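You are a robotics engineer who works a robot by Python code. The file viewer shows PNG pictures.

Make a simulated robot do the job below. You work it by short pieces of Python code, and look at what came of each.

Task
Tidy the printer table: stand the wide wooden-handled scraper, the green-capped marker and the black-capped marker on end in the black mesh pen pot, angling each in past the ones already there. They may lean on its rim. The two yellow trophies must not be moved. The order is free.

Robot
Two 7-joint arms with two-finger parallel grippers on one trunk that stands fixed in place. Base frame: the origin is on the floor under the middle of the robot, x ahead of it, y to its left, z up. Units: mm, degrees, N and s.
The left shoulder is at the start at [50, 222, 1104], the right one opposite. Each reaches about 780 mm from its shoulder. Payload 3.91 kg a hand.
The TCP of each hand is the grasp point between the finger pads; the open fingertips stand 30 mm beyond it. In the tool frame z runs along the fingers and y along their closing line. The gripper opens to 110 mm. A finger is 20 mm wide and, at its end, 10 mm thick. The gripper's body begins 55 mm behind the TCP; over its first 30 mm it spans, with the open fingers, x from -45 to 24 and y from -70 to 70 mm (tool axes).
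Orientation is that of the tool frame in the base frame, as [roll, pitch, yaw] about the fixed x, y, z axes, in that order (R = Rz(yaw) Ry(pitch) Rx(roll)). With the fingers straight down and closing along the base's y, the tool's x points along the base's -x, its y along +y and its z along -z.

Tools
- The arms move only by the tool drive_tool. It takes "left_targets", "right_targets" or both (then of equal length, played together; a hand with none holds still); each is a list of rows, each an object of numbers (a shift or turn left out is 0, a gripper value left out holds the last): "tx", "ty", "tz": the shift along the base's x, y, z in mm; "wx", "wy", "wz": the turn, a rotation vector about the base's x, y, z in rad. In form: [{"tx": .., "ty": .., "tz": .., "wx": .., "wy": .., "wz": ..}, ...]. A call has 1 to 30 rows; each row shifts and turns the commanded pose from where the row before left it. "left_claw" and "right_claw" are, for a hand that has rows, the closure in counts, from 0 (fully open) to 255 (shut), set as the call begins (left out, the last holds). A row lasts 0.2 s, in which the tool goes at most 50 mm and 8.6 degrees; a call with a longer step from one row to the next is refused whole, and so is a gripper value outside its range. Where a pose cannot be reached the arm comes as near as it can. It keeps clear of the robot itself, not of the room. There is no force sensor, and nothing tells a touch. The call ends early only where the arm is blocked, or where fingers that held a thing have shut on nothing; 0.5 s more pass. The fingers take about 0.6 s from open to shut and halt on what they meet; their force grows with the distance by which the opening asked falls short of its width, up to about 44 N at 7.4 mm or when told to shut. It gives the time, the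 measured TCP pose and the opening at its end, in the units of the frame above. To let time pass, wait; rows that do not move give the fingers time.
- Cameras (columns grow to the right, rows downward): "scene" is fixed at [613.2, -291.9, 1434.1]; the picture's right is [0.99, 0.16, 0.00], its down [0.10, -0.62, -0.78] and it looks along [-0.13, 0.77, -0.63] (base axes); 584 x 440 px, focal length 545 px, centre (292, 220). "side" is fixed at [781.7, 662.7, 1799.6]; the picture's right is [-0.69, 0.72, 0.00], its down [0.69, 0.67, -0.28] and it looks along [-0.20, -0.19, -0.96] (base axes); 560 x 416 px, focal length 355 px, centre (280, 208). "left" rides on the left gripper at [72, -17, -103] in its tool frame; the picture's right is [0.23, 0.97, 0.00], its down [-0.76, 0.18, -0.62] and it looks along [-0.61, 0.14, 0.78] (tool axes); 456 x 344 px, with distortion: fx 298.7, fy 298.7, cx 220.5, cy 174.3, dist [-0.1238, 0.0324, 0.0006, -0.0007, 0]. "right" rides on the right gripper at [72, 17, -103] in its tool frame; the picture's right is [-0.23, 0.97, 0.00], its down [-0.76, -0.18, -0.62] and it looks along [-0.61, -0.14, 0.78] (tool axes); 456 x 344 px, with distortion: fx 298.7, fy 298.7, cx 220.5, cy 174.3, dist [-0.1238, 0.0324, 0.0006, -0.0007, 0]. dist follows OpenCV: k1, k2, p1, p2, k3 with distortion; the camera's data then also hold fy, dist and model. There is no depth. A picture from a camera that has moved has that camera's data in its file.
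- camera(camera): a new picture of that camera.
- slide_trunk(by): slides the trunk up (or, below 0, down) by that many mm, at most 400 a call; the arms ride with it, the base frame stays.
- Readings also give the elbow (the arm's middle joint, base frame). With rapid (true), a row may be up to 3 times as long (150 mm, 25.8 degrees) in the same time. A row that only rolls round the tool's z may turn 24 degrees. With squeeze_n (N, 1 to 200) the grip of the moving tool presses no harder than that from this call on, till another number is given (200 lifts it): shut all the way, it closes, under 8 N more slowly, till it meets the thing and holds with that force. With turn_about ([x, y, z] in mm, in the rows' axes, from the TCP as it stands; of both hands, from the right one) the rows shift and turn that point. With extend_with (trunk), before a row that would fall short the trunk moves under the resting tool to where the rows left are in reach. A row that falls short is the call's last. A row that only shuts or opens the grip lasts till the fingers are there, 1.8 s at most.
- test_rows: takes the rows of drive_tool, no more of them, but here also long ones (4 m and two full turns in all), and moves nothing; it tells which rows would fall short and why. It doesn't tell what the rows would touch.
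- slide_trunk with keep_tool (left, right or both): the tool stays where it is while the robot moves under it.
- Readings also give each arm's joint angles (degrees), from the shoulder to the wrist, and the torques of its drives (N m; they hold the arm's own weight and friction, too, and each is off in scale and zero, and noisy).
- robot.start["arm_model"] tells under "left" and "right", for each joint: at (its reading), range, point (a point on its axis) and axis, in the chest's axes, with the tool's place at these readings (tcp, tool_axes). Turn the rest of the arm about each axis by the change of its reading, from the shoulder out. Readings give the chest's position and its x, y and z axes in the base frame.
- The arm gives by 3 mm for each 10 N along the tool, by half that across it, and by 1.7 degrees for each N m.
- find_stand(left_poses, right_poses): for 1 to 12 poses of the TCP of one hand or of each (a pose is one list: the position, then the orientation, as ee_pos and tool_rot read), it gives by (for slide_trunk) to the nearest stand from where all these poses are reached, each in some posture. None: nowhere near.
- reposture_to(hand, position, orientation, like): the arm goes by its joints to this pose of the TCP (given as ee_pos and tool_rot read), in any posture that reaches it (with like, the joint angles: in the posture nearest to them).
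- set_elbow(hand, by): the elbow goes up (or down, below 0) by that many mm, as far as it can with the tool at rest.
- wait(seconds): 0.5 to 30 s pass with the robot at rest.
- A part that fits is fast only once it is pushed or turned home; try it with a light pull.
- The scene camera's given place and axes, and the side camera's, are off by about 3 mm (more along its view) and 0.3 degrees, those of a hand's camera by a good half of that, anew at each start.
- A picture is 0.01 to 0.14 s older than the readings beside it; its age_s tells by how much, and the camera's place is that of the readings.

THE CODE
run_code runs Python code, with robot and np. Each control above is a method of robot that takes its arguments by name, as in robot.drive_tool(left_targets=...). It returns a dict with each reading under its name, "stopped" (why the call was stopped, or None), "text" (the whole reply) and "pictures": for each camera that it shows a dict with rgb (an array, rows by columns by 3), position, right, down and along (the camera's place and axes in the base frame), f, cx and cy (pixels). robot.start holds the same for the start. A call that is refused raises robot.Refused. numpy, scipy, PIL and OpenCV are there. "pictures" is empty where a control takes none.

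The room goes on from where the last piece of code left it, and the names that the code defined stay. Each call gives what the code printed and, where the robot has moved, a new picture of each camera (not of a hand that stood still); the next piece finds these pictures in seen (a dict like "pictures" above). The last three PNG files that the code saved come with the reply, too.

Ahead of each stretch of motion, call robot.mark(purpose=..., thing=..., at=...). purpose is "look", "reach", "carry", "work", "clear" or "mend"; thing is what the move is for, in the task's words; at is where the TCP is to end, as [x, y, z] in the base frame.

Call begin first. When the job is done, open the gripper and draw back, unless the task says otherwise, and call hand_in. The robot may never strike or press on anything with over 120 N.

Request:
begin()

```text
The code runs in /workdir/runs/start0.
time_s: 0.0
left_ee_pos: [313.4, 395.8, 977.6]
left_tool_rot: [-179.9, 0.0, -180.0]
left_finger_gap: 109.7
left_joint angles: [-10.5, 85.4, 26.6, 121.2, 94.5, -106.0, 30.3]
left_joint torques: [3.46, 12.01, 6.1, -0.37, 0.01, -0.1, -0.04]
left_elbow: [63.7, 520.5, 1086.8]
right_ee_pos: [395.6, 79.3, 1024.1]
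right_tool_rot: [179.9, 0.1, 180.0]
right_finger_gap: 110.0
right_joint angles: [88.5, -4.1, -66.7, 80.9, 84.5, -112.8, 83.5]
right_joint torques: [11.45, -0.91, 5.73, 1.26, 0.05, 0.02, -0.06]
right_elbow: [347.8, -184.2, 1104.5]
trunk travel left (down, up): [-346.0, 137.0]
chest position: [-0.3, -0.4, 1104.4]
chest axes: [[1.0, 0.0, 0.0], [0.0, 1.0, 0.0], [0.0, 0.0, 1.0]]
at 0 s; pictures: scene, right, left, side
```

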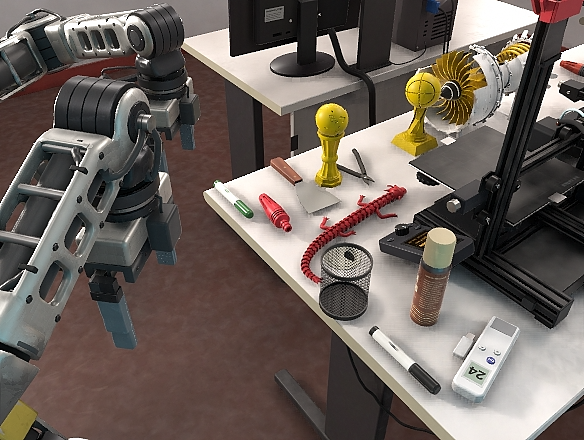

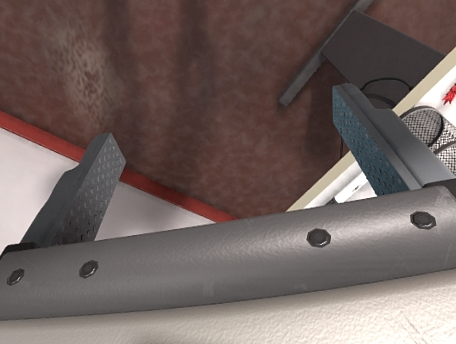

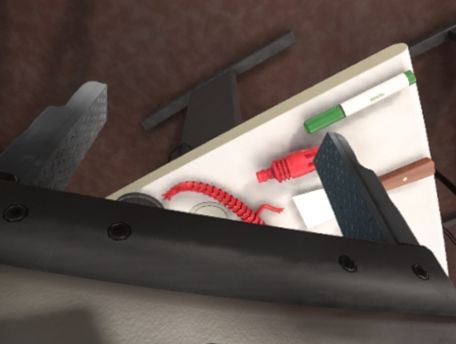

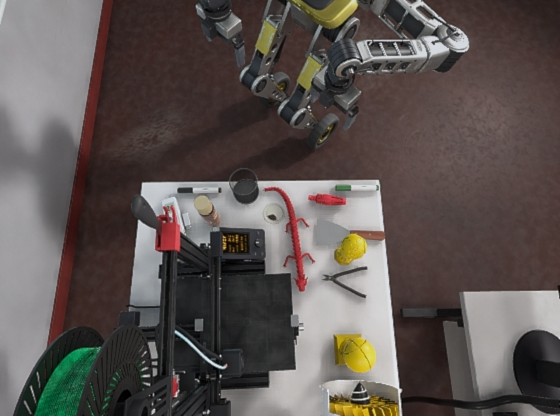

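```python
import numpy as np, cv2
from PIL import Image
S=robot.start
print(S.keys())
for k,p in S['pictures'].items():
    print(k,{a:(np.round(b,4).tolist() if not isinstance(b,str) else b) for a,b in p.items() if a!='rgb'})
print(S['arm_model'])
def crop(p,box,s,name):
    im=Image.fromarray(p['rgb']).crop(box)
    im=im.resize((im.width*s,im.height*s),Image.BICUBIC); im.save(name)
P=S['pictures']
crop(P['scene'],(190,90,470,410),4,'a.png')
crop(P['side'],(160,155,400,305),5,'b.png')
crop(P['left'],(100,20,456,280),3,'c.png')
```

```text
dict_keys(['stopped', 'text', 'time_s', 'left_ee_pos', 'left_tool_rot', 'left_finger_gap', 'left_joint angles', 'left_joint torques', 'left_elbow', 'right_ee_pos', 'right_tool_rot', 'right_finger_gap', 'right_joint angles', 'right_joint torques', 'right_elbow', 'trunk travel left (down, up)', 'chest position', 'chest axes', 'pictures', 'arm_model'])
scene {'position': [613.2, -291.9, 1434.1], 'right': [0.9865, 0.1639, 0.0], 'down': [0.1026, -0.6174, -0.78], 'along': [-0.1278, 0.7694, -0.6258], 'f': 544.6, 'cx': 292.0, 'cy': 220.0, 'age_s': 0.026}
right {'position': [322.4, 96.8, 1127.1], 'right': [0.2256, 0.9742, 0.0008], 'down': [0.7619, -0.1769, 0.623], 'along': [0.6071, -0.14, -0.7823], 'f': 298.7, 'cx': 220.5, 'cy': 174.3, 'fy': 298.7, 'dist': [-0.1238, 0.0324, 0.0006, -0.0007, 0.0], 'model': 'radial', 'age_s': 0.036}
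left {'position': [240.7, 380.3, 1079.2], 'right': [-0.2269, 0.974, 0.0009], 'down': [0.762, 0.1769, 0.623], 'along': [0.6066, 0.142, -0.7823], 'f': 298.7, 'cx': 220.5, 'cy': 174.3, 'fy': 298.7, 'dist': [-0.1238, 0.0324, 0.0006, -0.0007, 0.0], 'model': 'radial', 'age_s': 0.037}
side {'position': [781.7, 662.7, 1799.6], 'right': [-0.6933, 0.7206, 0.0], 'down': [0.692, 0.6658, -0.2791], 'along': [-0.2011, -0.1935, -0.9603], 'f': 354.6, 'cx': 280.0, 'cy': 208.0, 'age_s': 0.05}
{'left': {'at': [-10.5, 85.43, 26.56, 121.2, 94.51, -106.02, 30.34], 'range': [[-66.0, 170.0], [-23.0, 147.0], [-147.0, 147.0], [2.0, 144.0], [-164.0, 164.0], [-115.0, 115.0], [-172.0, 172.0]], 'point': [[50.0, 157.8, 0.0], [50.0, 222.2, 0.0], [48.7, 311.2, -7.0], [64.9, 519.6, -17.8], [151.0, 492.2, 9.1], [313.4, 397.1, 63.2], [313.4, 397.1, 8.2]], 'axis': [[0.0, -1.0, 0.0], [0.9833, 0.0, -0.1823], [0.0145, -0.9968, 0.0784], [0.2772, -0.0713, -0.9582], [-0.8293, 0.4859, -0.2761], [-0.5056, -0.8628, 0.0], [-0.0001, 0.0001, 1.0]], 'slides': [False, False, False, False, False, False, False], 'tcp': [313.4, 397.1, -126.8], 'tool_axes': [[-1.0, 0.0006, -0.0001], [0.0006, 1.0, -0.0001], [0.0001, -0.0001, -1.0]]}, 'right': {'at': [88.51, -4.11, -66.71, 80.88, 84.5, -112.81, 83.54], 'range': [[-66.0, 170.0], [-23.0, 147.0], [-147.0, 147.0], [2.0, 144.0], [-164.0, 164.0], [-115.0, 115.0], [-172.0, 172.0]], 'point': [[50.0, -157.8, 0.0], [50.0, -222.2, 0.0], [139.0, -215.8, -2.3], [345.6, -182.6, 0.2], [375.0, -99.7, 34.2], [395.2, 79.7, 110.2], [395.2, 79.7, 55.2]], 'axis': [[0.0, -1.0, 0.0], [-0.0259, 0.0, -0.9997], [0.9971, 0.0717, -0.0259], [0.0521, -0.3943, 0.9175], [0.1031, 0.916, 0.3878], [0.9937, -0.1118, -0.0002], [-0.0001, 0.0001, -1.0]], 'slides': [False, False, False, False, False, False, False], 'tcp':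 [395.2, 79.7, -79.8], 'tool_axes': [[-1.0, -0.0007, 0.0001], [-0.0007, 1.0, 0.0001], [-0.0001, 0.0001, -1.0]]}}
at 0 s; pictures: a.png, b.png, c.png
```

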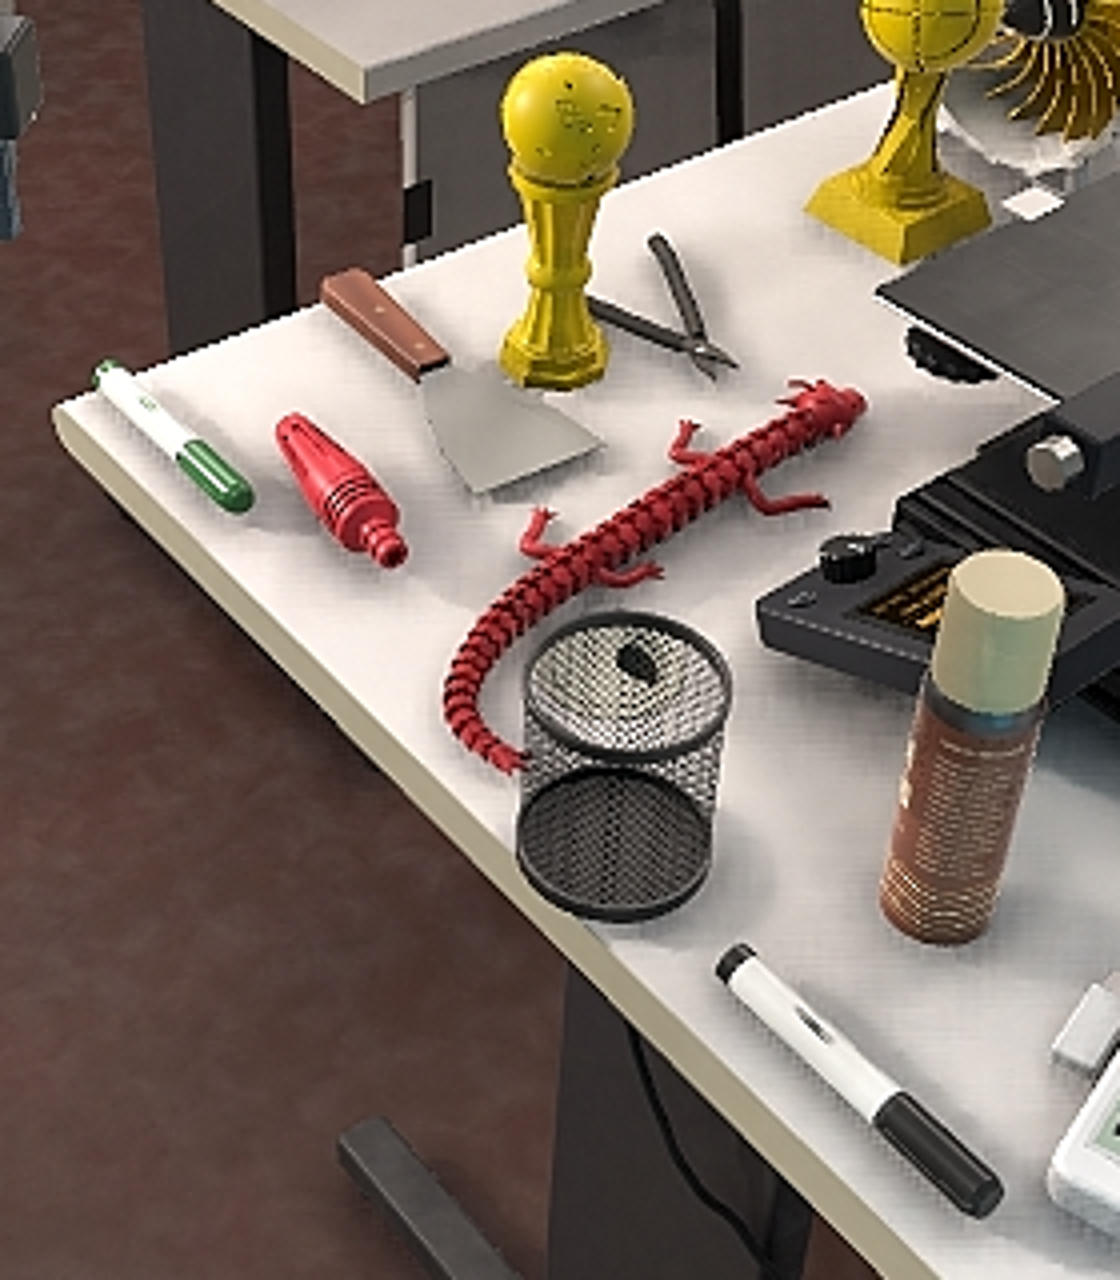

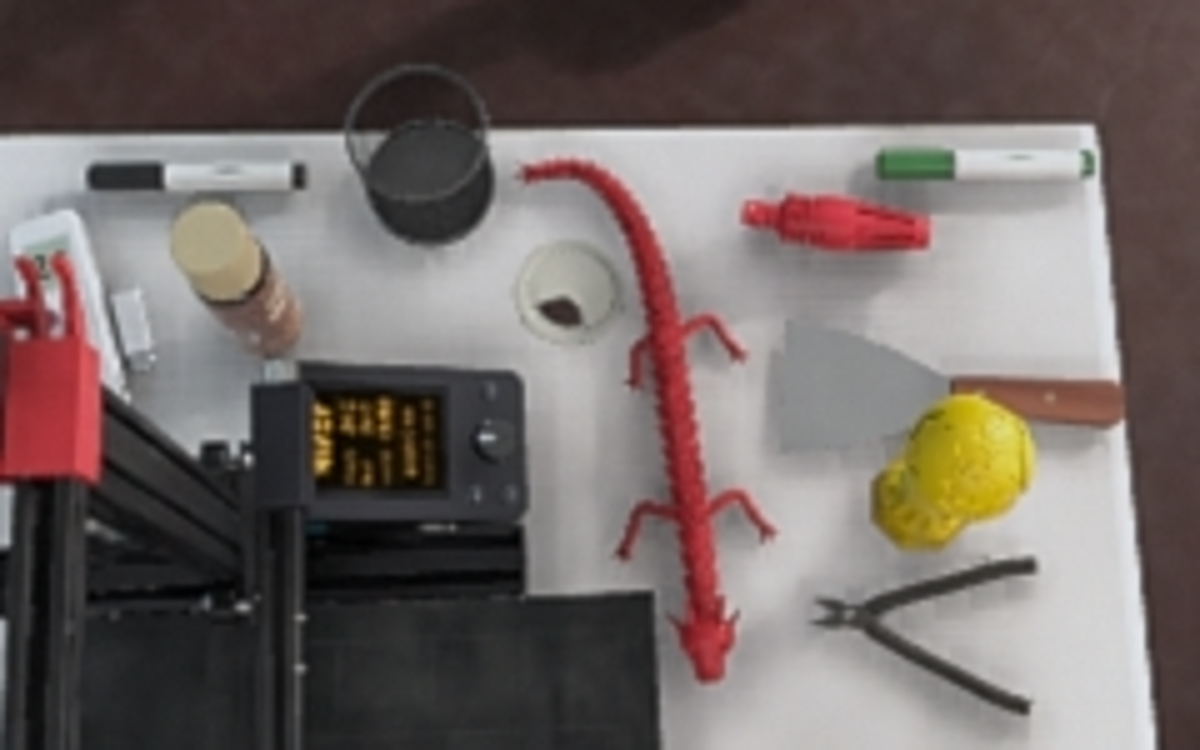

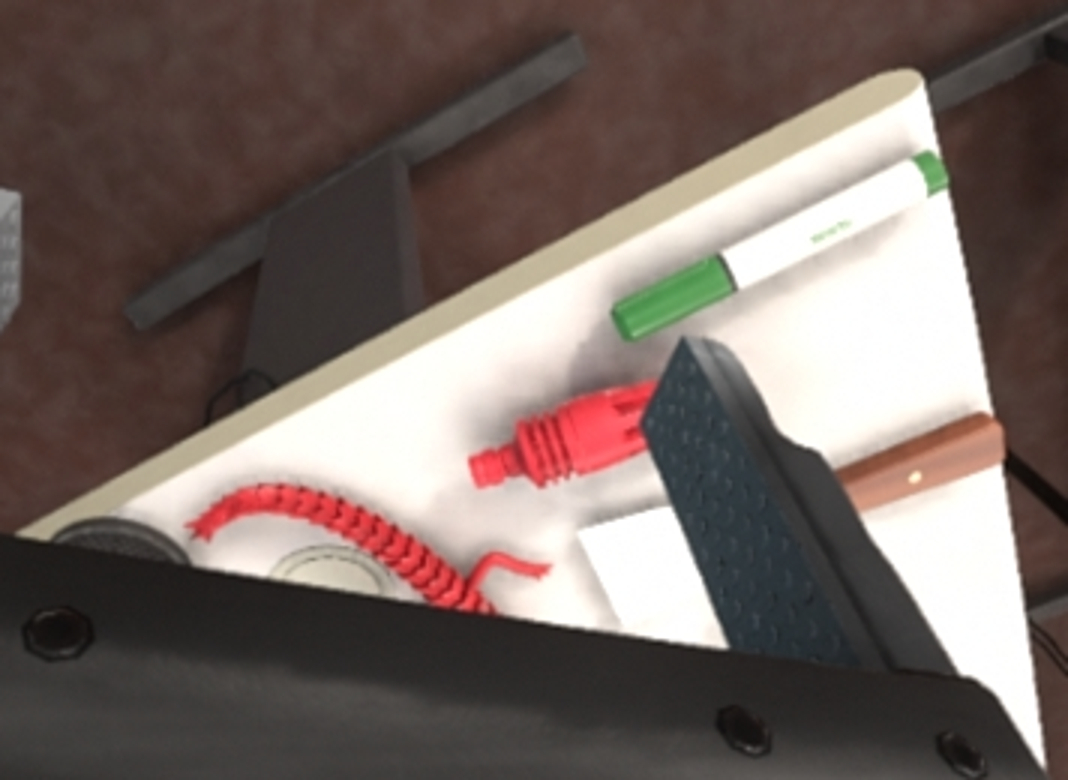

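```python
from scipy.spatial.transform import Rotation as Rot
from scipy.optimize import least_squares
def camR(p):
    M=np.array([p['right'],p['down'],p['along']],float).T
    U,_,Vt=np.linalg.svd(M); return U@Vt
def ray(p,uv):
    u,v=uv
    if 'dist' in p:
        K=np.array([[p['f'],0,p['cx']],[0,p['fy'],p['cy']],[0,0,1]])
        x,y=cv2.undistortPointsIter(np.array([[[u,v]]],float),K,np.array(p['dist']),None,None,(3,50,1e-8))[0,0]
    else:
        x,y=(u-p['cx'])/p['f'],(v-p['cy'])/p['f']
    d=camR(p)@np.array([x,y,1.]); return np.array(p['position'],float),d/np.linalg.norm(d)
def proj(p,X):
    X=np.atleast_2d(np.array(X,float)); c=(X-np.array(p['position']))@camR(p)
    x=c[:,0]/c[:,2]; y=c[:,1]/c[:,2]
    if 'dist' in p:
        k1,k2,p1,p2,k3=p['dist']; r2=x*x+y*y; k=1+k1*r2+k2*r2**2
        x,y=x*k+2*p1*x*y+p2*(r2+2*x*x), y*k+p1*(r2+2*y*y)+2*p2*x*y
    return np.stack([x*p['f']+p['cx'],y*p['f']+p['cy']],1)
def tri(obs):
    A=np.zeros((3,3));b=np.zeros(3)
    for p,uv in obs:
        o,d=ray(p,uv); M=np.eye(3)-np.outer(d,d);A+=M;b+=M@o
    X=np.linalg.solve(A,b)
    return X,[np.round(proj(p,X)[0]-uv,1).tolist() for p,uv in obs]
def onz(p,uv,z):
    o,d=ray(p,uv); return o+d*(z-o[2])/d[2]
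A=lambda x,y:(P['scene'],np.array([190+x/4,90+y/4]))
B=lambda x,y:(P['side'],np.array([160+x/5,155+y/5]))
C=lambda x,y:(P['left'],np.array([100+x/3,20+y/3]))
pts={
'corner':[A(55,408),B(1095,126),C(922,76)],
'g cap end':[A(243,500),B(877,164),C(619,322)],
'g junction':[A(192,455),B(955,164),C(727,272)],
'g tail':[A(103,370),B(1094,163),C(941,170)],
'blade c1':[A(476,493),B(787,319),C(579,531)],
'blade c2':[A(606,443),B(781,452)],
'rivet':[A(380,310),B(1050,397),C(915,477)],
'handle end':[A(338,275),B(1122,402),C(1000,437)],
'handle front':[A(434,366),B(952,395)],
'k tail':[A(732,958),B(306,176)],
'k junction':[A(890,1110),B(164,176)],
'k cap end':[A(990,1200),B(87,176)],
'pot rim':[A(628,686),B(418,133)],
'pot bot':[A(614,842),B(430,182)],
'can top':[A(1005,584),B(210,238)],
'trophy ball':[A(568,118),B(970,456)],
'tail':[A(520,765),B(522,174),C(192,530)],
'nozzle':[A(395,553),B(743,213),C(473,471)],
}
for k,o in pts.items():
    X,e=tri(o); print(k,np.round(X,1),e)
```

```text
corner [273.1 610.6 744.6] [[0.9, 2.7], [0.3, -1.2], [4.5, 2.7]]
g cap end [394.7 530.  760.9] [[0.5, 2.6], [0.2, -1.2], [3.6, 2.9]]
g junction [361.3 564.2 760.1] [[1.0, 2.2], [-0.0, -1.2], [4.2, 1.8]]
g tail [299.2 626.5 761.4] [[2.0, 2.7], [0.5, -1.6], [4.5, 1.7]]
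blade c1 [507.9 556.7 760.4] [[0.6, 2.1], [0.1, -0.9], [2.7, 1.9]]
blade c2 [569.8 610.9 763.2] [[1.6, 0.5], [0.9, -0.8]]
rivet [434.9 702.9 765.4] [[1.2, 2.4], [0.6, -1.1], [2.9, 2.0]]
handle end [405.5 735.9 762.6] [[1.5, 3.1], [0.8, -1.3], [3.8, 2.6]]
handle front [473.3 661.2 765.3] [[2.0, 0.7], [1.1, -1.1]]
k tail [648.1 283.  762. ] [[0.6, 0.2], [0.3, -0.2]]
k junction [709.1 220.  762.7] [[0.7, 0.2], [0.3, -0.2]]
k cap end [742.8 186.3 764.1] [[0.2, 0.1], [0.1, -0.1]]
pot rim [596.7 341.2 846.7] [[0.6, 0.2], [0.3, -0.2]]
pot bot [596.8 340.  758.7] [[0.8, 0.2], [0.3, -0.3]]
can top [727.4 331.8 925.9] [[0.2, 0.0], [0.1, -0.0]]
trophy ball [534.2 688.7 905.6] [[1.2, 0.4], [0.7, -0.7]]
tail [552.1 373.4 758.3] [[0.2, 2.3], [-0.3, -1.4], [3.9, 2.2]]
nozzle [478.  492.5 768.7] [[0.7, 2.7], [0.2, -1.3], [3.6, 2.6]]
at 0 s; pictures: none, as the robot has not moved
```

```python
def avg(cam,n=6):
    ps=[robot.camera(camera=cam)['pictures'][cam] for i in range(n)]
    p=dict(ps[0]); p['rgb']=np.clip(np.mean([q['rgb'].astype(float) for q in ps],0)+.5,0,255).astype(np.uint8); return p
P0={c:avg(c) for c in ['scene','side','left','right']}
def crop(p,box,s,name,gamma=1):
    a=(255*(p['rgb']/255.)**gamma).astype(np.uint8)
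    im=Image.fromarray(a).crop(box)
    im=im.resize((im.width*s,im.height*s),Image.BICUBIC); im.save(name); return im
crop(P0['scene'],(40,0,240,360),4,'a.png',.7)
crop(P0['side'],(180,0,400,150),5,'b.png',.7)
crop(P0['right'],(300,30,456,220),6,'c.png')
```

```text
at 0 s; pictures: a.png, b.png, c.png
```

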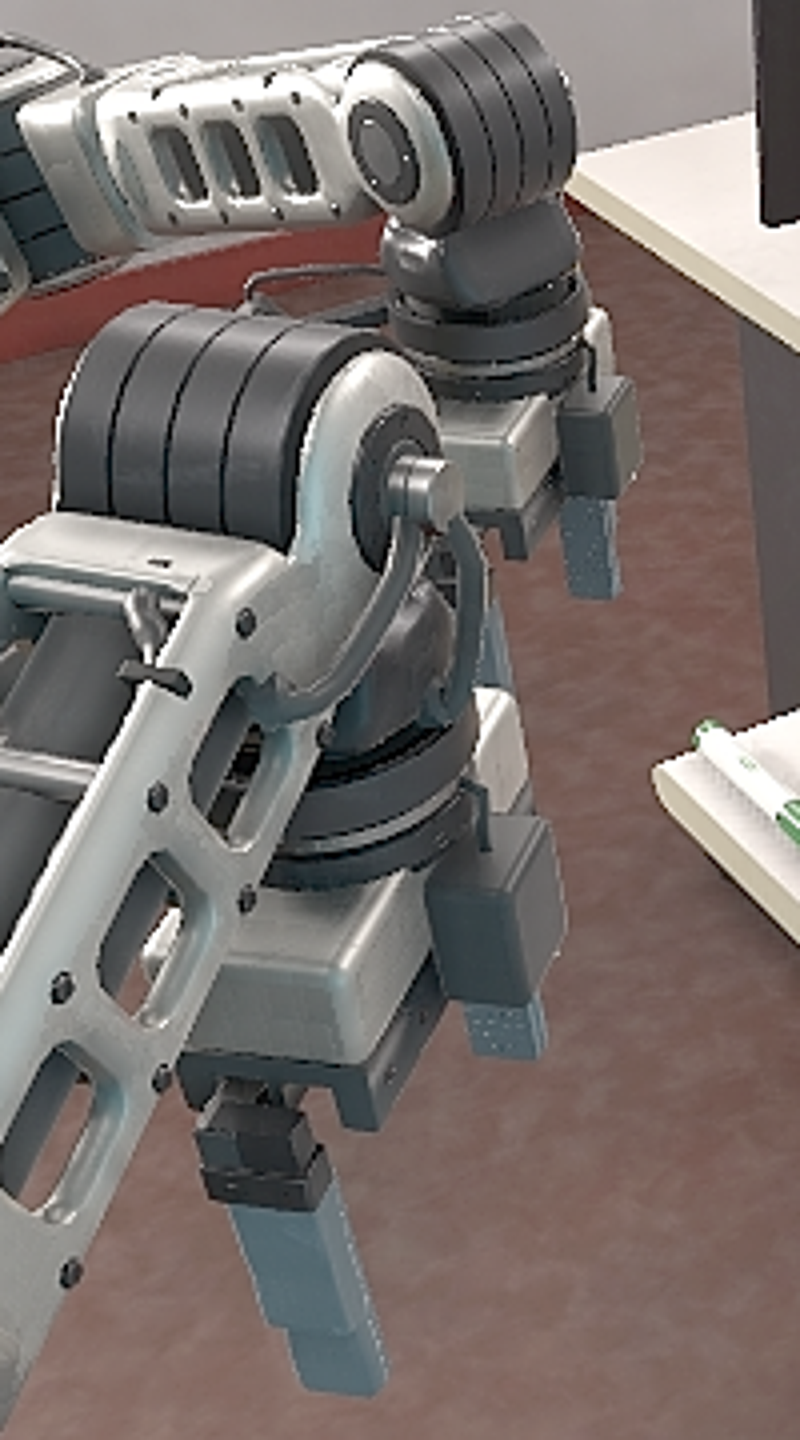

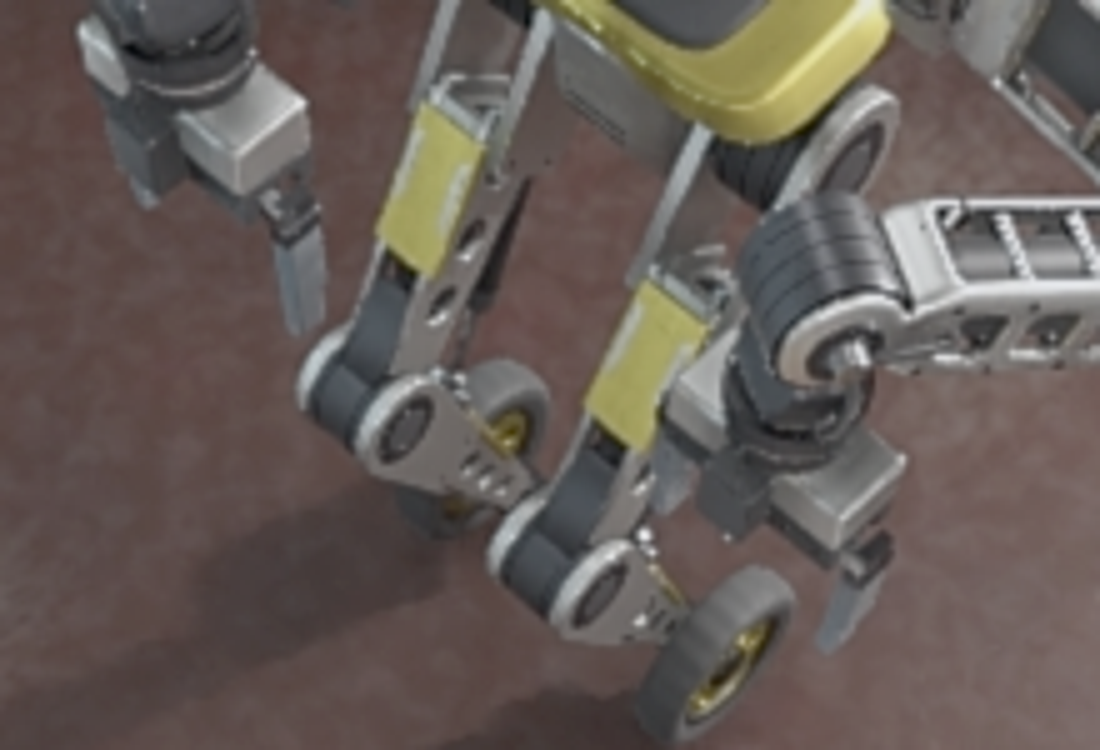

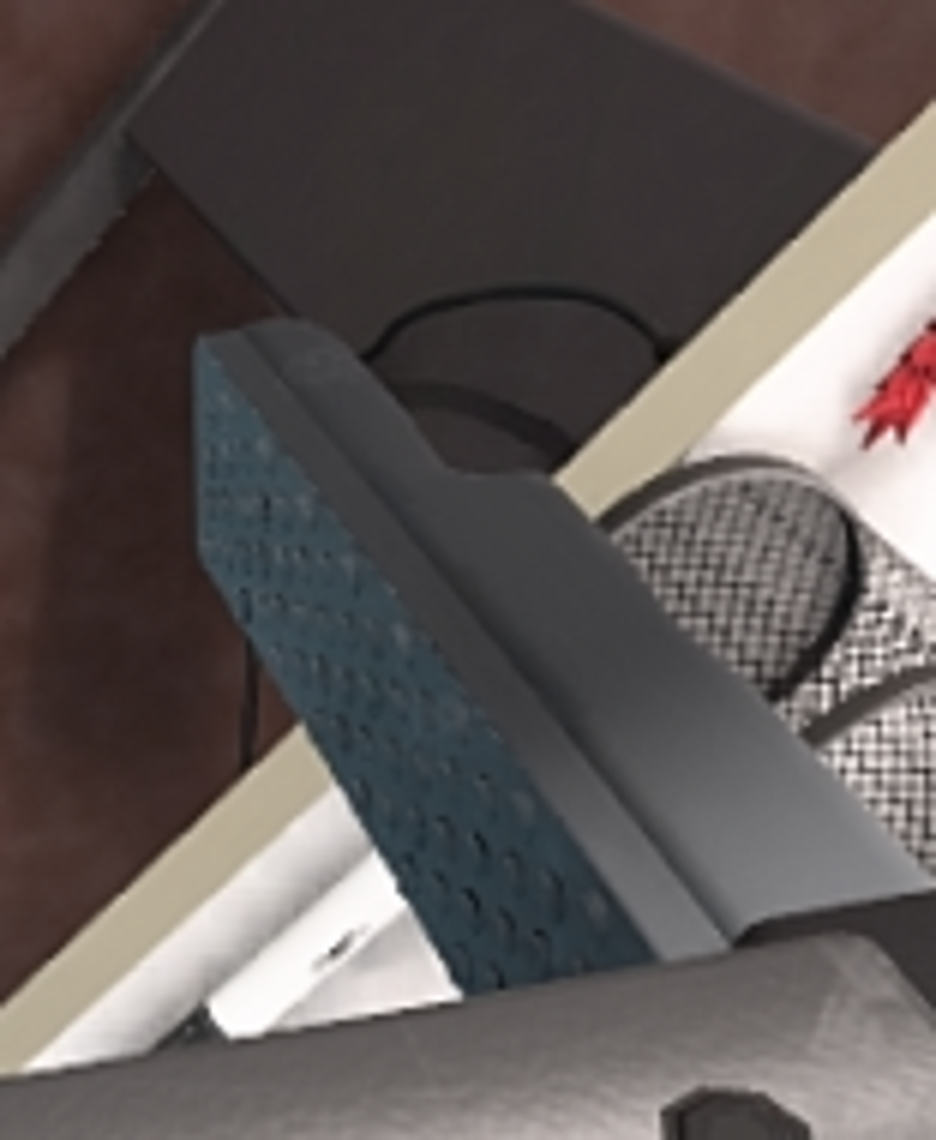

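```python
from PIL import ImageDraw
def Rrpy(r): return Rot.from_euler('xyz',r,degrees=True).as_matrix()
def boxedges(lo,hi):
    c=np.array([[x,y,z] for x in (lo[0],hi[0]) for y in (lo[1],hi[1]) for z in (lo[2],hi[2])],float)
    return [c[[i,j]] for i in range(8) for j in range(i) if bin(i^j).count('1')==1]
def circ(c,r,n=48,a=(1,0,0),b=(0,1,0)):
    t=np.linspace(0,2*np.pi,n+1)[:,None]; return np.array(c)+r*(np.cos(t)*np.array(a)+np.sin(t)*np.array(b))
def gripwire(gap):
    g=gap/2;L=[]
    for s in (1,-1):
        L+=boxedges((-10,s*g,13),(10,s*(g+10),30))+boxedges((-11,s*g,-30),(11,s*(g+15),13))
    L+=boxedges((-24,-65,-95),(24,65,-55))+boxedges((-45,-20,-97),(-24,20,-60))
    L+=[circ((0,0,-100),38),circ((0,0,-125),38)]
    return L
def overlay(p,box,s,name,lines,gamma=.7,col=(0,255,0)):
    im=crop(p,box,s,name,gamma); d=ImageDraw.Draw(im)
    for l in lines:
        q=(proj(p,l)-np.array(box[:2]))*s
        if len(q)==1: d.ellipse([q[0,0]-2,q[0,1]-2,q[0,0]+2,q[0,1]+2],outline=col)
        else: d.line([tuple(a) for a in q],fill=col,width=1)
    im.save(name); return im
def handwire(r,h):
    R=Rrpy(r[h+'_tool_rot']);t=np.array(r[h+'_ee_pos'])
    return [l@R.T+t for l in gripwire(r[h+'_finger_gap'])]
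W=handwire(S,'left')+handwire(S,'right')
overlay(P0['scene'],(40,0,240,360),4,'a.png',W)
overlay(P0['side'],(180,0,400,150),5,'b.png',W)
overlay(P0['left'],(0,0,456,344),3,'c.png',handwire(S,'left')[:48],1)
```

```text
at 0 s; pictures: a.png, b.png, c.png
```

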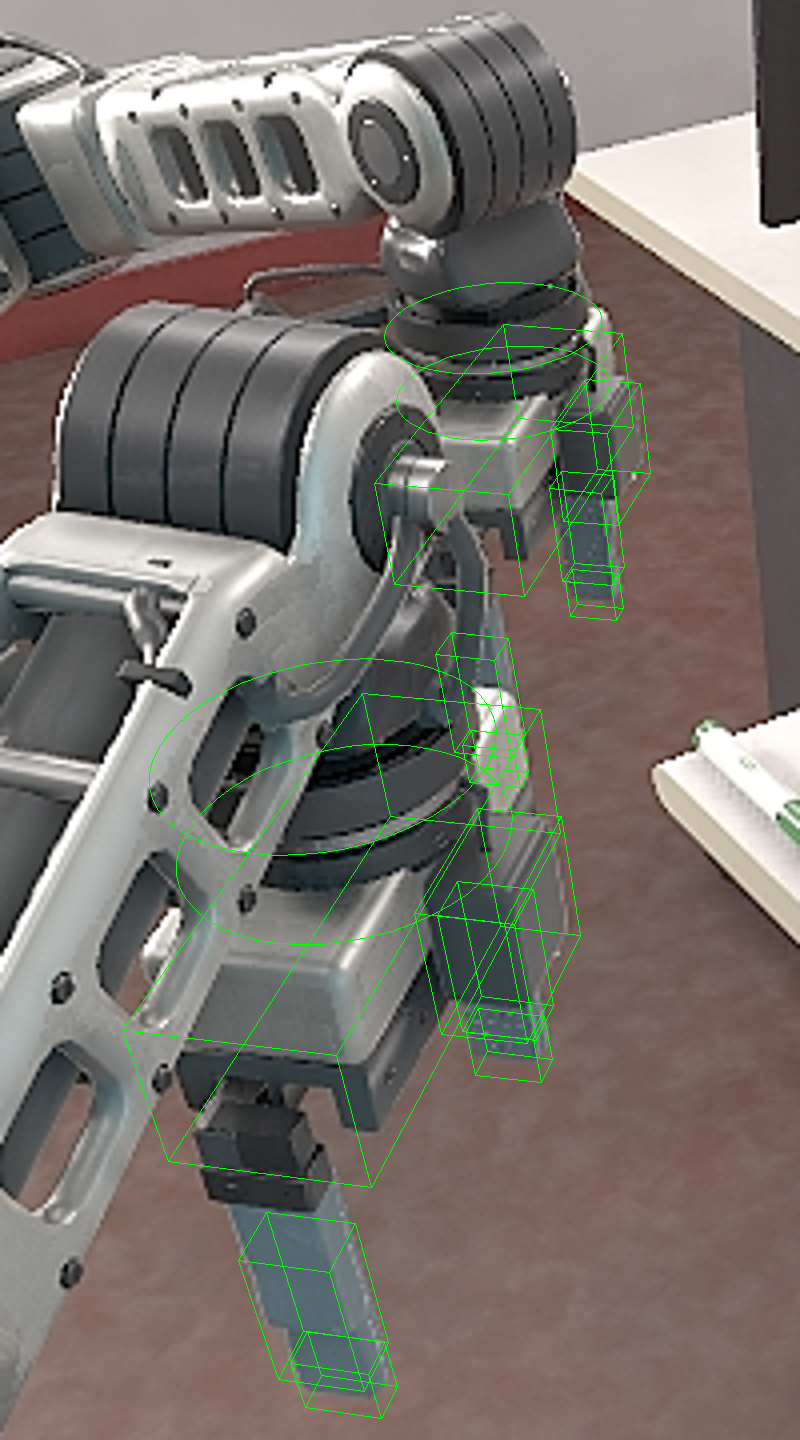

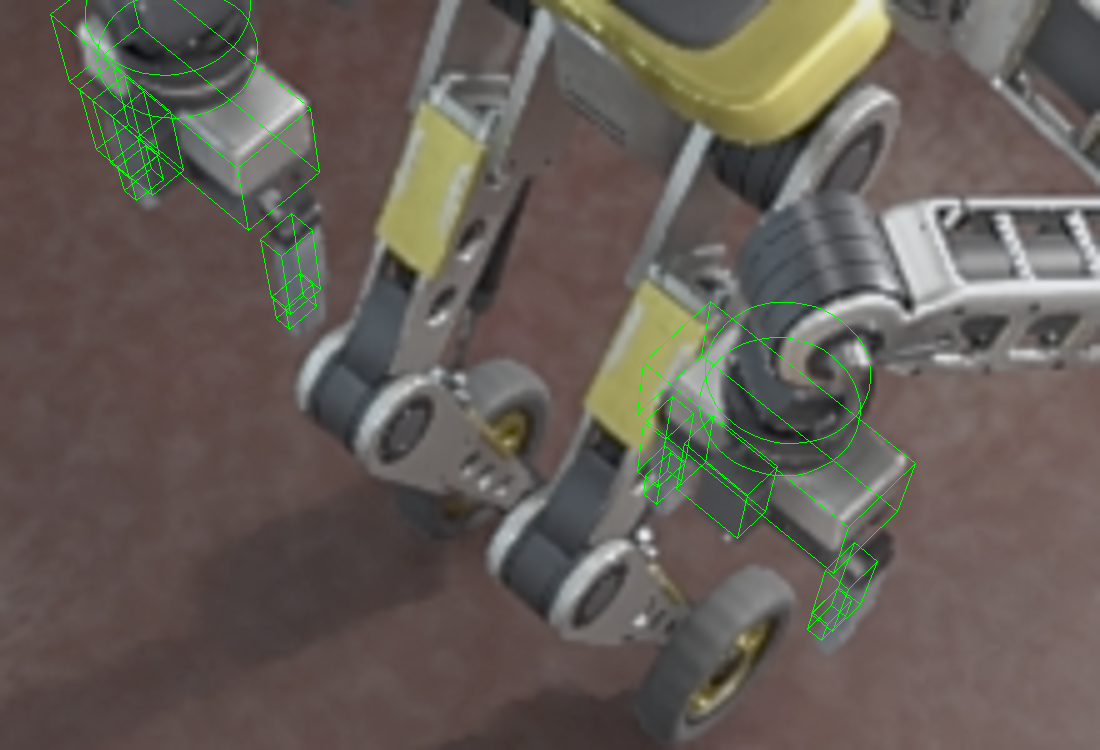

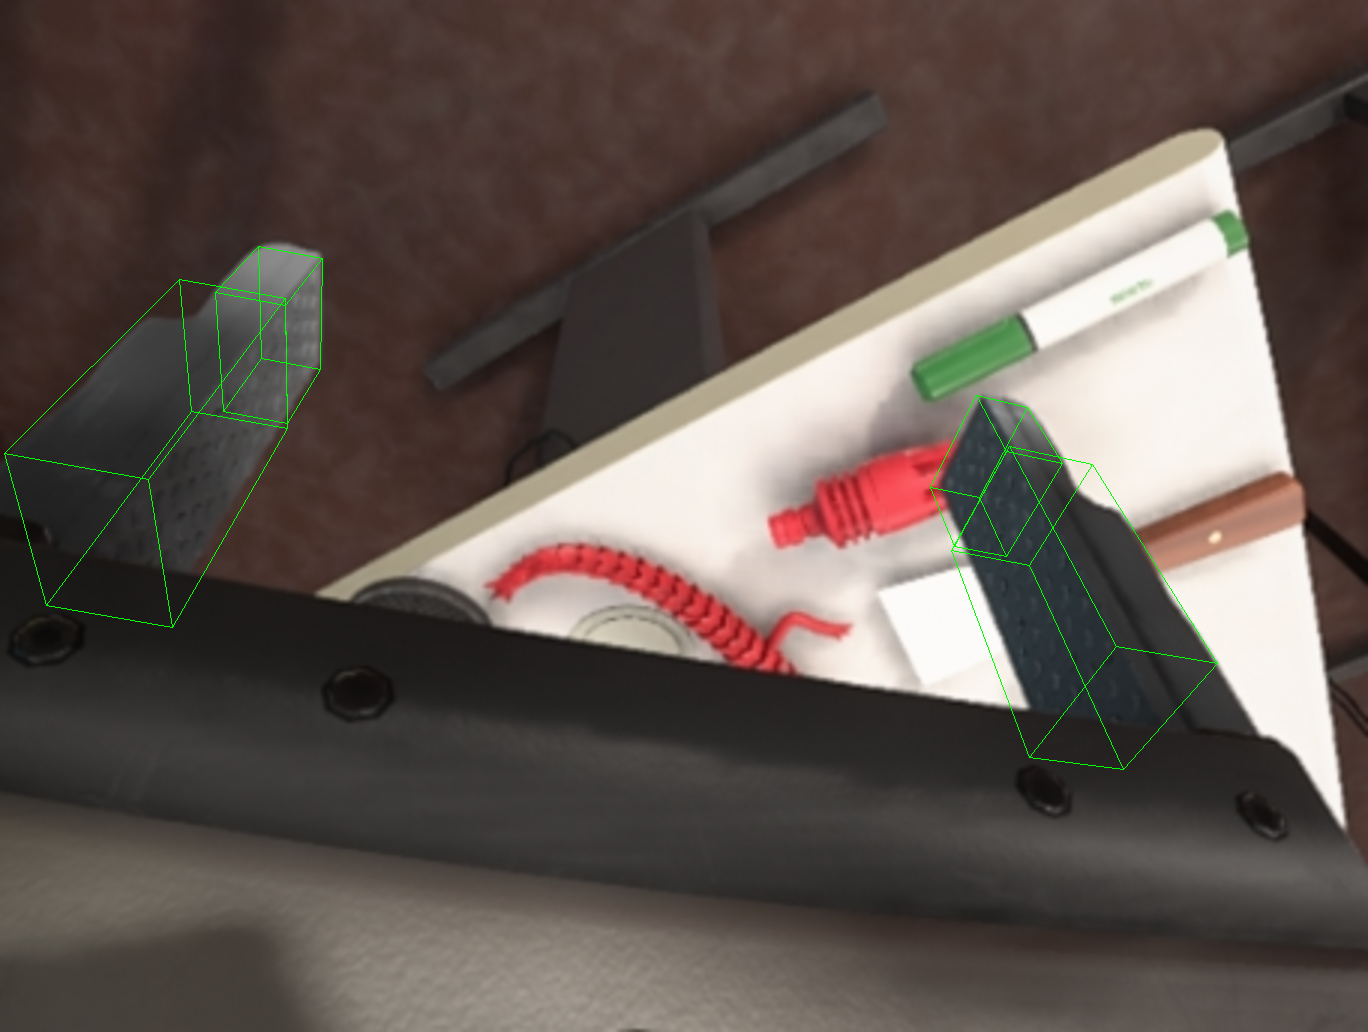

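```python
# observations: (camname, picture, uv, point id)
OBS=[]
for k,o in pts.items():
    for p,uv in o:
        cn=[c for c in P if P[c] is p][0]; OBS.append((cn,p,uv,k,1.5 if k in('corner','handle end','handle front','tail','g tail') else .6))
OBS.append(('right',P['right'],np.array([300+882/6,30+432/6]),'tail',1.5))
OBS.append(('right',P['right'],np.array([300+218/6,30+1020/6]),'k junction',2))
OBS.append(('left',P['left'],np.array([926/3,686/3]),'blade c2',.8))
def toolpt(r,h,x): return Rrpy(r[h+'_tool_rot'])@np.array(x,float)+np.array(r[h+'_ee_pos'])
KN=[] # cam, pic, uv, reading, hand, fn(W,T)->tool pt, sigma
a=lambda x,y:('scene',P['scene'],np.array([40+x/4,y/4])); b=lambda x,y:('side',P['side'],np.array([180+x/5,y/5]))
cl=lambda x,y:('left',P['left'],np.array([x/3,y/3])); cr=lambda x,y:('right',P['right'],np.array([300+x/6,30+y/6]))
def kn(o,h,x,s=.6,r=S): KN.append((*o,r,h,x,s))
kn(a(302,1388),'right',(10,-65,30),1);kn(a(378,1397),'right',(-10,-65,30),1);kn(a(389,1360),'right',(-10,-55,30),1)
kn(a(470,1054),'right',(10,55,30));kn(a(538,1059),'right',(-10,55,30));kn(a(568,597),'left',(10,55,30));kn(a(614,599),'left',(-10,55,30))
kn(a(342,968),'right',(-23,'-W','T'),1);kn(a(507,436),'left',(-23,'-W','T'),1);kn(a(513,692),'right',(-23,'W','T'),1);kn(a(607,310),'left',(-23,'W','T'),1)
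kn(b(234,154),'right',(-23,'W','T'));kn(b(305,100),'right',(23,'W','T'));kn(b(79,27),'right',(-23,'-W','T'))
kn(b(840,520),'left',(-23,'W','T'));kn(b(906,458),'left',(23,'W','T'));kn(b(668,384),'left',(-23,'-W','T'),1)
kn(b(308,328),'right',(0,65,30));kn(b(835,643),'left',(0,65,30))
kn(cl(322,256),'left',(10,-55,30),1);kn(cl(320,368),'left',(-10,-55,30),1);kn(cl(982,396),'left',(10,55,30),1);kn(cl(939,484),'left',(-10,55,30),1)
kn(cr(196,338),'right',(10,55,30),1);kn(cr(198,548),'right',(-10,55,30),1)
CN=['scene','side','left','right']
def corr(p,d):
    R=camR(p); q=dict(p); q['position']=np.array(p['position'])+R@d[:3]
    R2=R@Rot.from_rotvec(np.radians(d[3:])).as_matrix(); q['right'],q['down'],q['along']=R2.T; return q
def bundle(show=True):
    global D,PT
    names=sorted({o[3] for o in OBS})
    X0=[tri([(o[1],o[2]) for o in OBS if o[3]==n])[0] for n in names]
    def res(x):
        d={c:x[6*i:6*i+6] for i,c in enumerate(CN)};W_,T_=x[24:26];X=x[26:].reshape(-1,3);r=[]
        for c in CN:
            k=1 if c in('scene','side') else .6
            r+=list(d[c]/(k*np.array([3,3,5,.3,.3,.3])))
        for c,p,uv,n,s in OBS: r+=list((proj(corr(p,d[c]),X[names.index(n)])[0]-uv)/s)
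        for c,p,uv,rd,h,t,s in KN:
            t=[{'W':W_,'-W':-W_,'T':T_}.get(e,e) for e in t]
            r+=list((proj(corr(p,d[c]),toolpt(rd,h,t))[0]-uv)/s)
        return np.array(r)
    o=least_squares(res,np.r_[np.zeros(24),55,-100,np.ravel(X0)],loss='soft_l1')
    D={c:o.x[6*i:6*i+6] for i,c in enumerate(CN)};PT=dict(zip(names,o.x[26:].reshape(-1,3)))
    if show:
        for c in CN: print(c,np.round(D[c],2))
        print(o.x[24:26],np.sqrt(np.mean(o.fun**2)),np.abs(o.fun).max())
        for n in names: print(n,np.round(PT[n],1))
bundle()
```

```text
scene [ 0.92  3.36  2.91 -0.3  -0.04 -0.01]
side [-1.34 -1.31 -1.46  0.24 -0.08 -0.38]
left [-0.75 -0.02  0.96 -0.05  0.09  0.  ]
right [-1.81  0.43  0.73 -0.01 -0.04 -0.05]
[  53.37636289 -100.97565946] 0.4823926580764934 1.85601435755378
blade c1 [507.2 552.1 758.4]
blade c2 [567.9 604.6 757.7]
can top [727.1 325.  922. ]
corner [272.8 604.3 743.6]
g cap end [393.9 524.9 758.9]
g junction [361.1 558.3 759.1]
g tail [299.2 619.4 761.6]
handle end [404.3 729.2 761.1]
handle front [470.8 654.8 759.2]
k cap end [742.5 179.6 762.4]
k junction [708.4 213.  760.7]
k tail [647.8 275.7 759.6]
nozzle [477.3 487.5 766.5]
pot bot [596.4 332.5 755.8]
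pot rim [596.5 333.7 843.7]
rivet [433.7 697.1 764.1]
tail [552.4 368.7 757.7]
trophy ball [532.1 683.2 898.5]
at 0 s; pictures: none, as the robot has not moved
```

```python
Q={c:corr(P0[c],D[c]) for c in CN}
# table frame
e1=onz(Q['scene'],A(68,420)[1],750);e2=onz(Q['scene'],A(947,1279)[1],750)
U=(e2-e1)/np.linalg.norm(e2-e1);Z=np.array([0,0,1.]);V=np.cross(Z,U);print(e1,e2,U,V)
O=np.array([596.5,333.2,750.]);TF=np.array([U,V,Z]).T
def tb(u,v,h): return O+TF@np.array([u,v,h],float)
def bt(X): return (np.array(X)-O)@TF
for n in PT: print(n,np.round(bt(PT[n]),1))
def ortho(p,u0,u1,v0,v1,h,s,name=None,g=20):
    uu,vv=np.meshgrid(np.arange(u0,u1,1/s)+.5/s,np.arange(v1,v0,-1/s)-.5/s)
    X=O+uu[...,None]*U+vv[...,None]*V+h*Z
    q=(proj(p,X.reshape(-1,3))-.5).reshape(*uu.shape,2).astype(np.float32)
    im=Image.fromarray(cv2.remap(p['rgb'],q[...,0],q[...,1],cv2.INTER_CUBIC));d=ImageDraw.Draw(im,'RGBA')
    for u in range(int(np.ceil(u0/g))*g,u1,g): d.line([((u-u0)*s,0),((u-u0)*s,im.height)],fill=(0,120,255,70));d.text(((u-u0)*s+2,2),str(u),fill=(0,90,255))
    for v in range(int(np.ceil(v0/g))*g,v1,g): d.line([(0,(v1-v)*s),(im.width,(v1-v)*s)],fill=(0,120,255,70));d.text((2,(v1-v)*s+2),str(v),fill=(0,90,255))
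    if name: im.save(name)
    return im
ortho(Q['scene'],-450,-170,-60,240,8,4,'a.png')
ortho(Q['left'],-450,-170,-60,240,8,4,'b.png')
L=[circ(tb(0,0,94),41.5),circ(tb(0,0,94),37),circ(tb(0,0,2),40)]
overlay(Q['scene'],(305,230,385,330),12,'c.png',L)
```

```text
[286.23567551 587.84642127 750.        ] [728.9108529  153.86834131 750.        ] [ 0.7140867  -0.70005727  0.        ] [ 0.70005727  0.7140867  -0.        ]
blade c1 [-217.    93.8    8.4]
blade c2 [-210.4  173.8    7.7]
can top [ 99.   85.5 172. ]
corner [-421.   -33.    -6.4]
g cap end [-278.9   -5.     8.9]
g junction [-325.7   -4.     9.1]
g tail [-412.6   -3.7   11.6]
handle end [-414.5  148.2   11.1]
handle front [-314.9  141.6    9.2]
k cap end [211.8  -7.4  12.4]
k junction [164.   -7.5  10.7]
k tail [76.9 -5.2  9.6]
nozzle [-193.1   26.7   16.5]
pot bot [ 0.4 -0.6  5.8]
pot rim [-0.4  0.4 93.7]
rivet [-371.1  145.9   14.1]
tail [-56.3  -5.6   7.7]
trophy ball [-291.   204.9  148.5]
at 0 s; pictures: a.png, b.png, c.png
```

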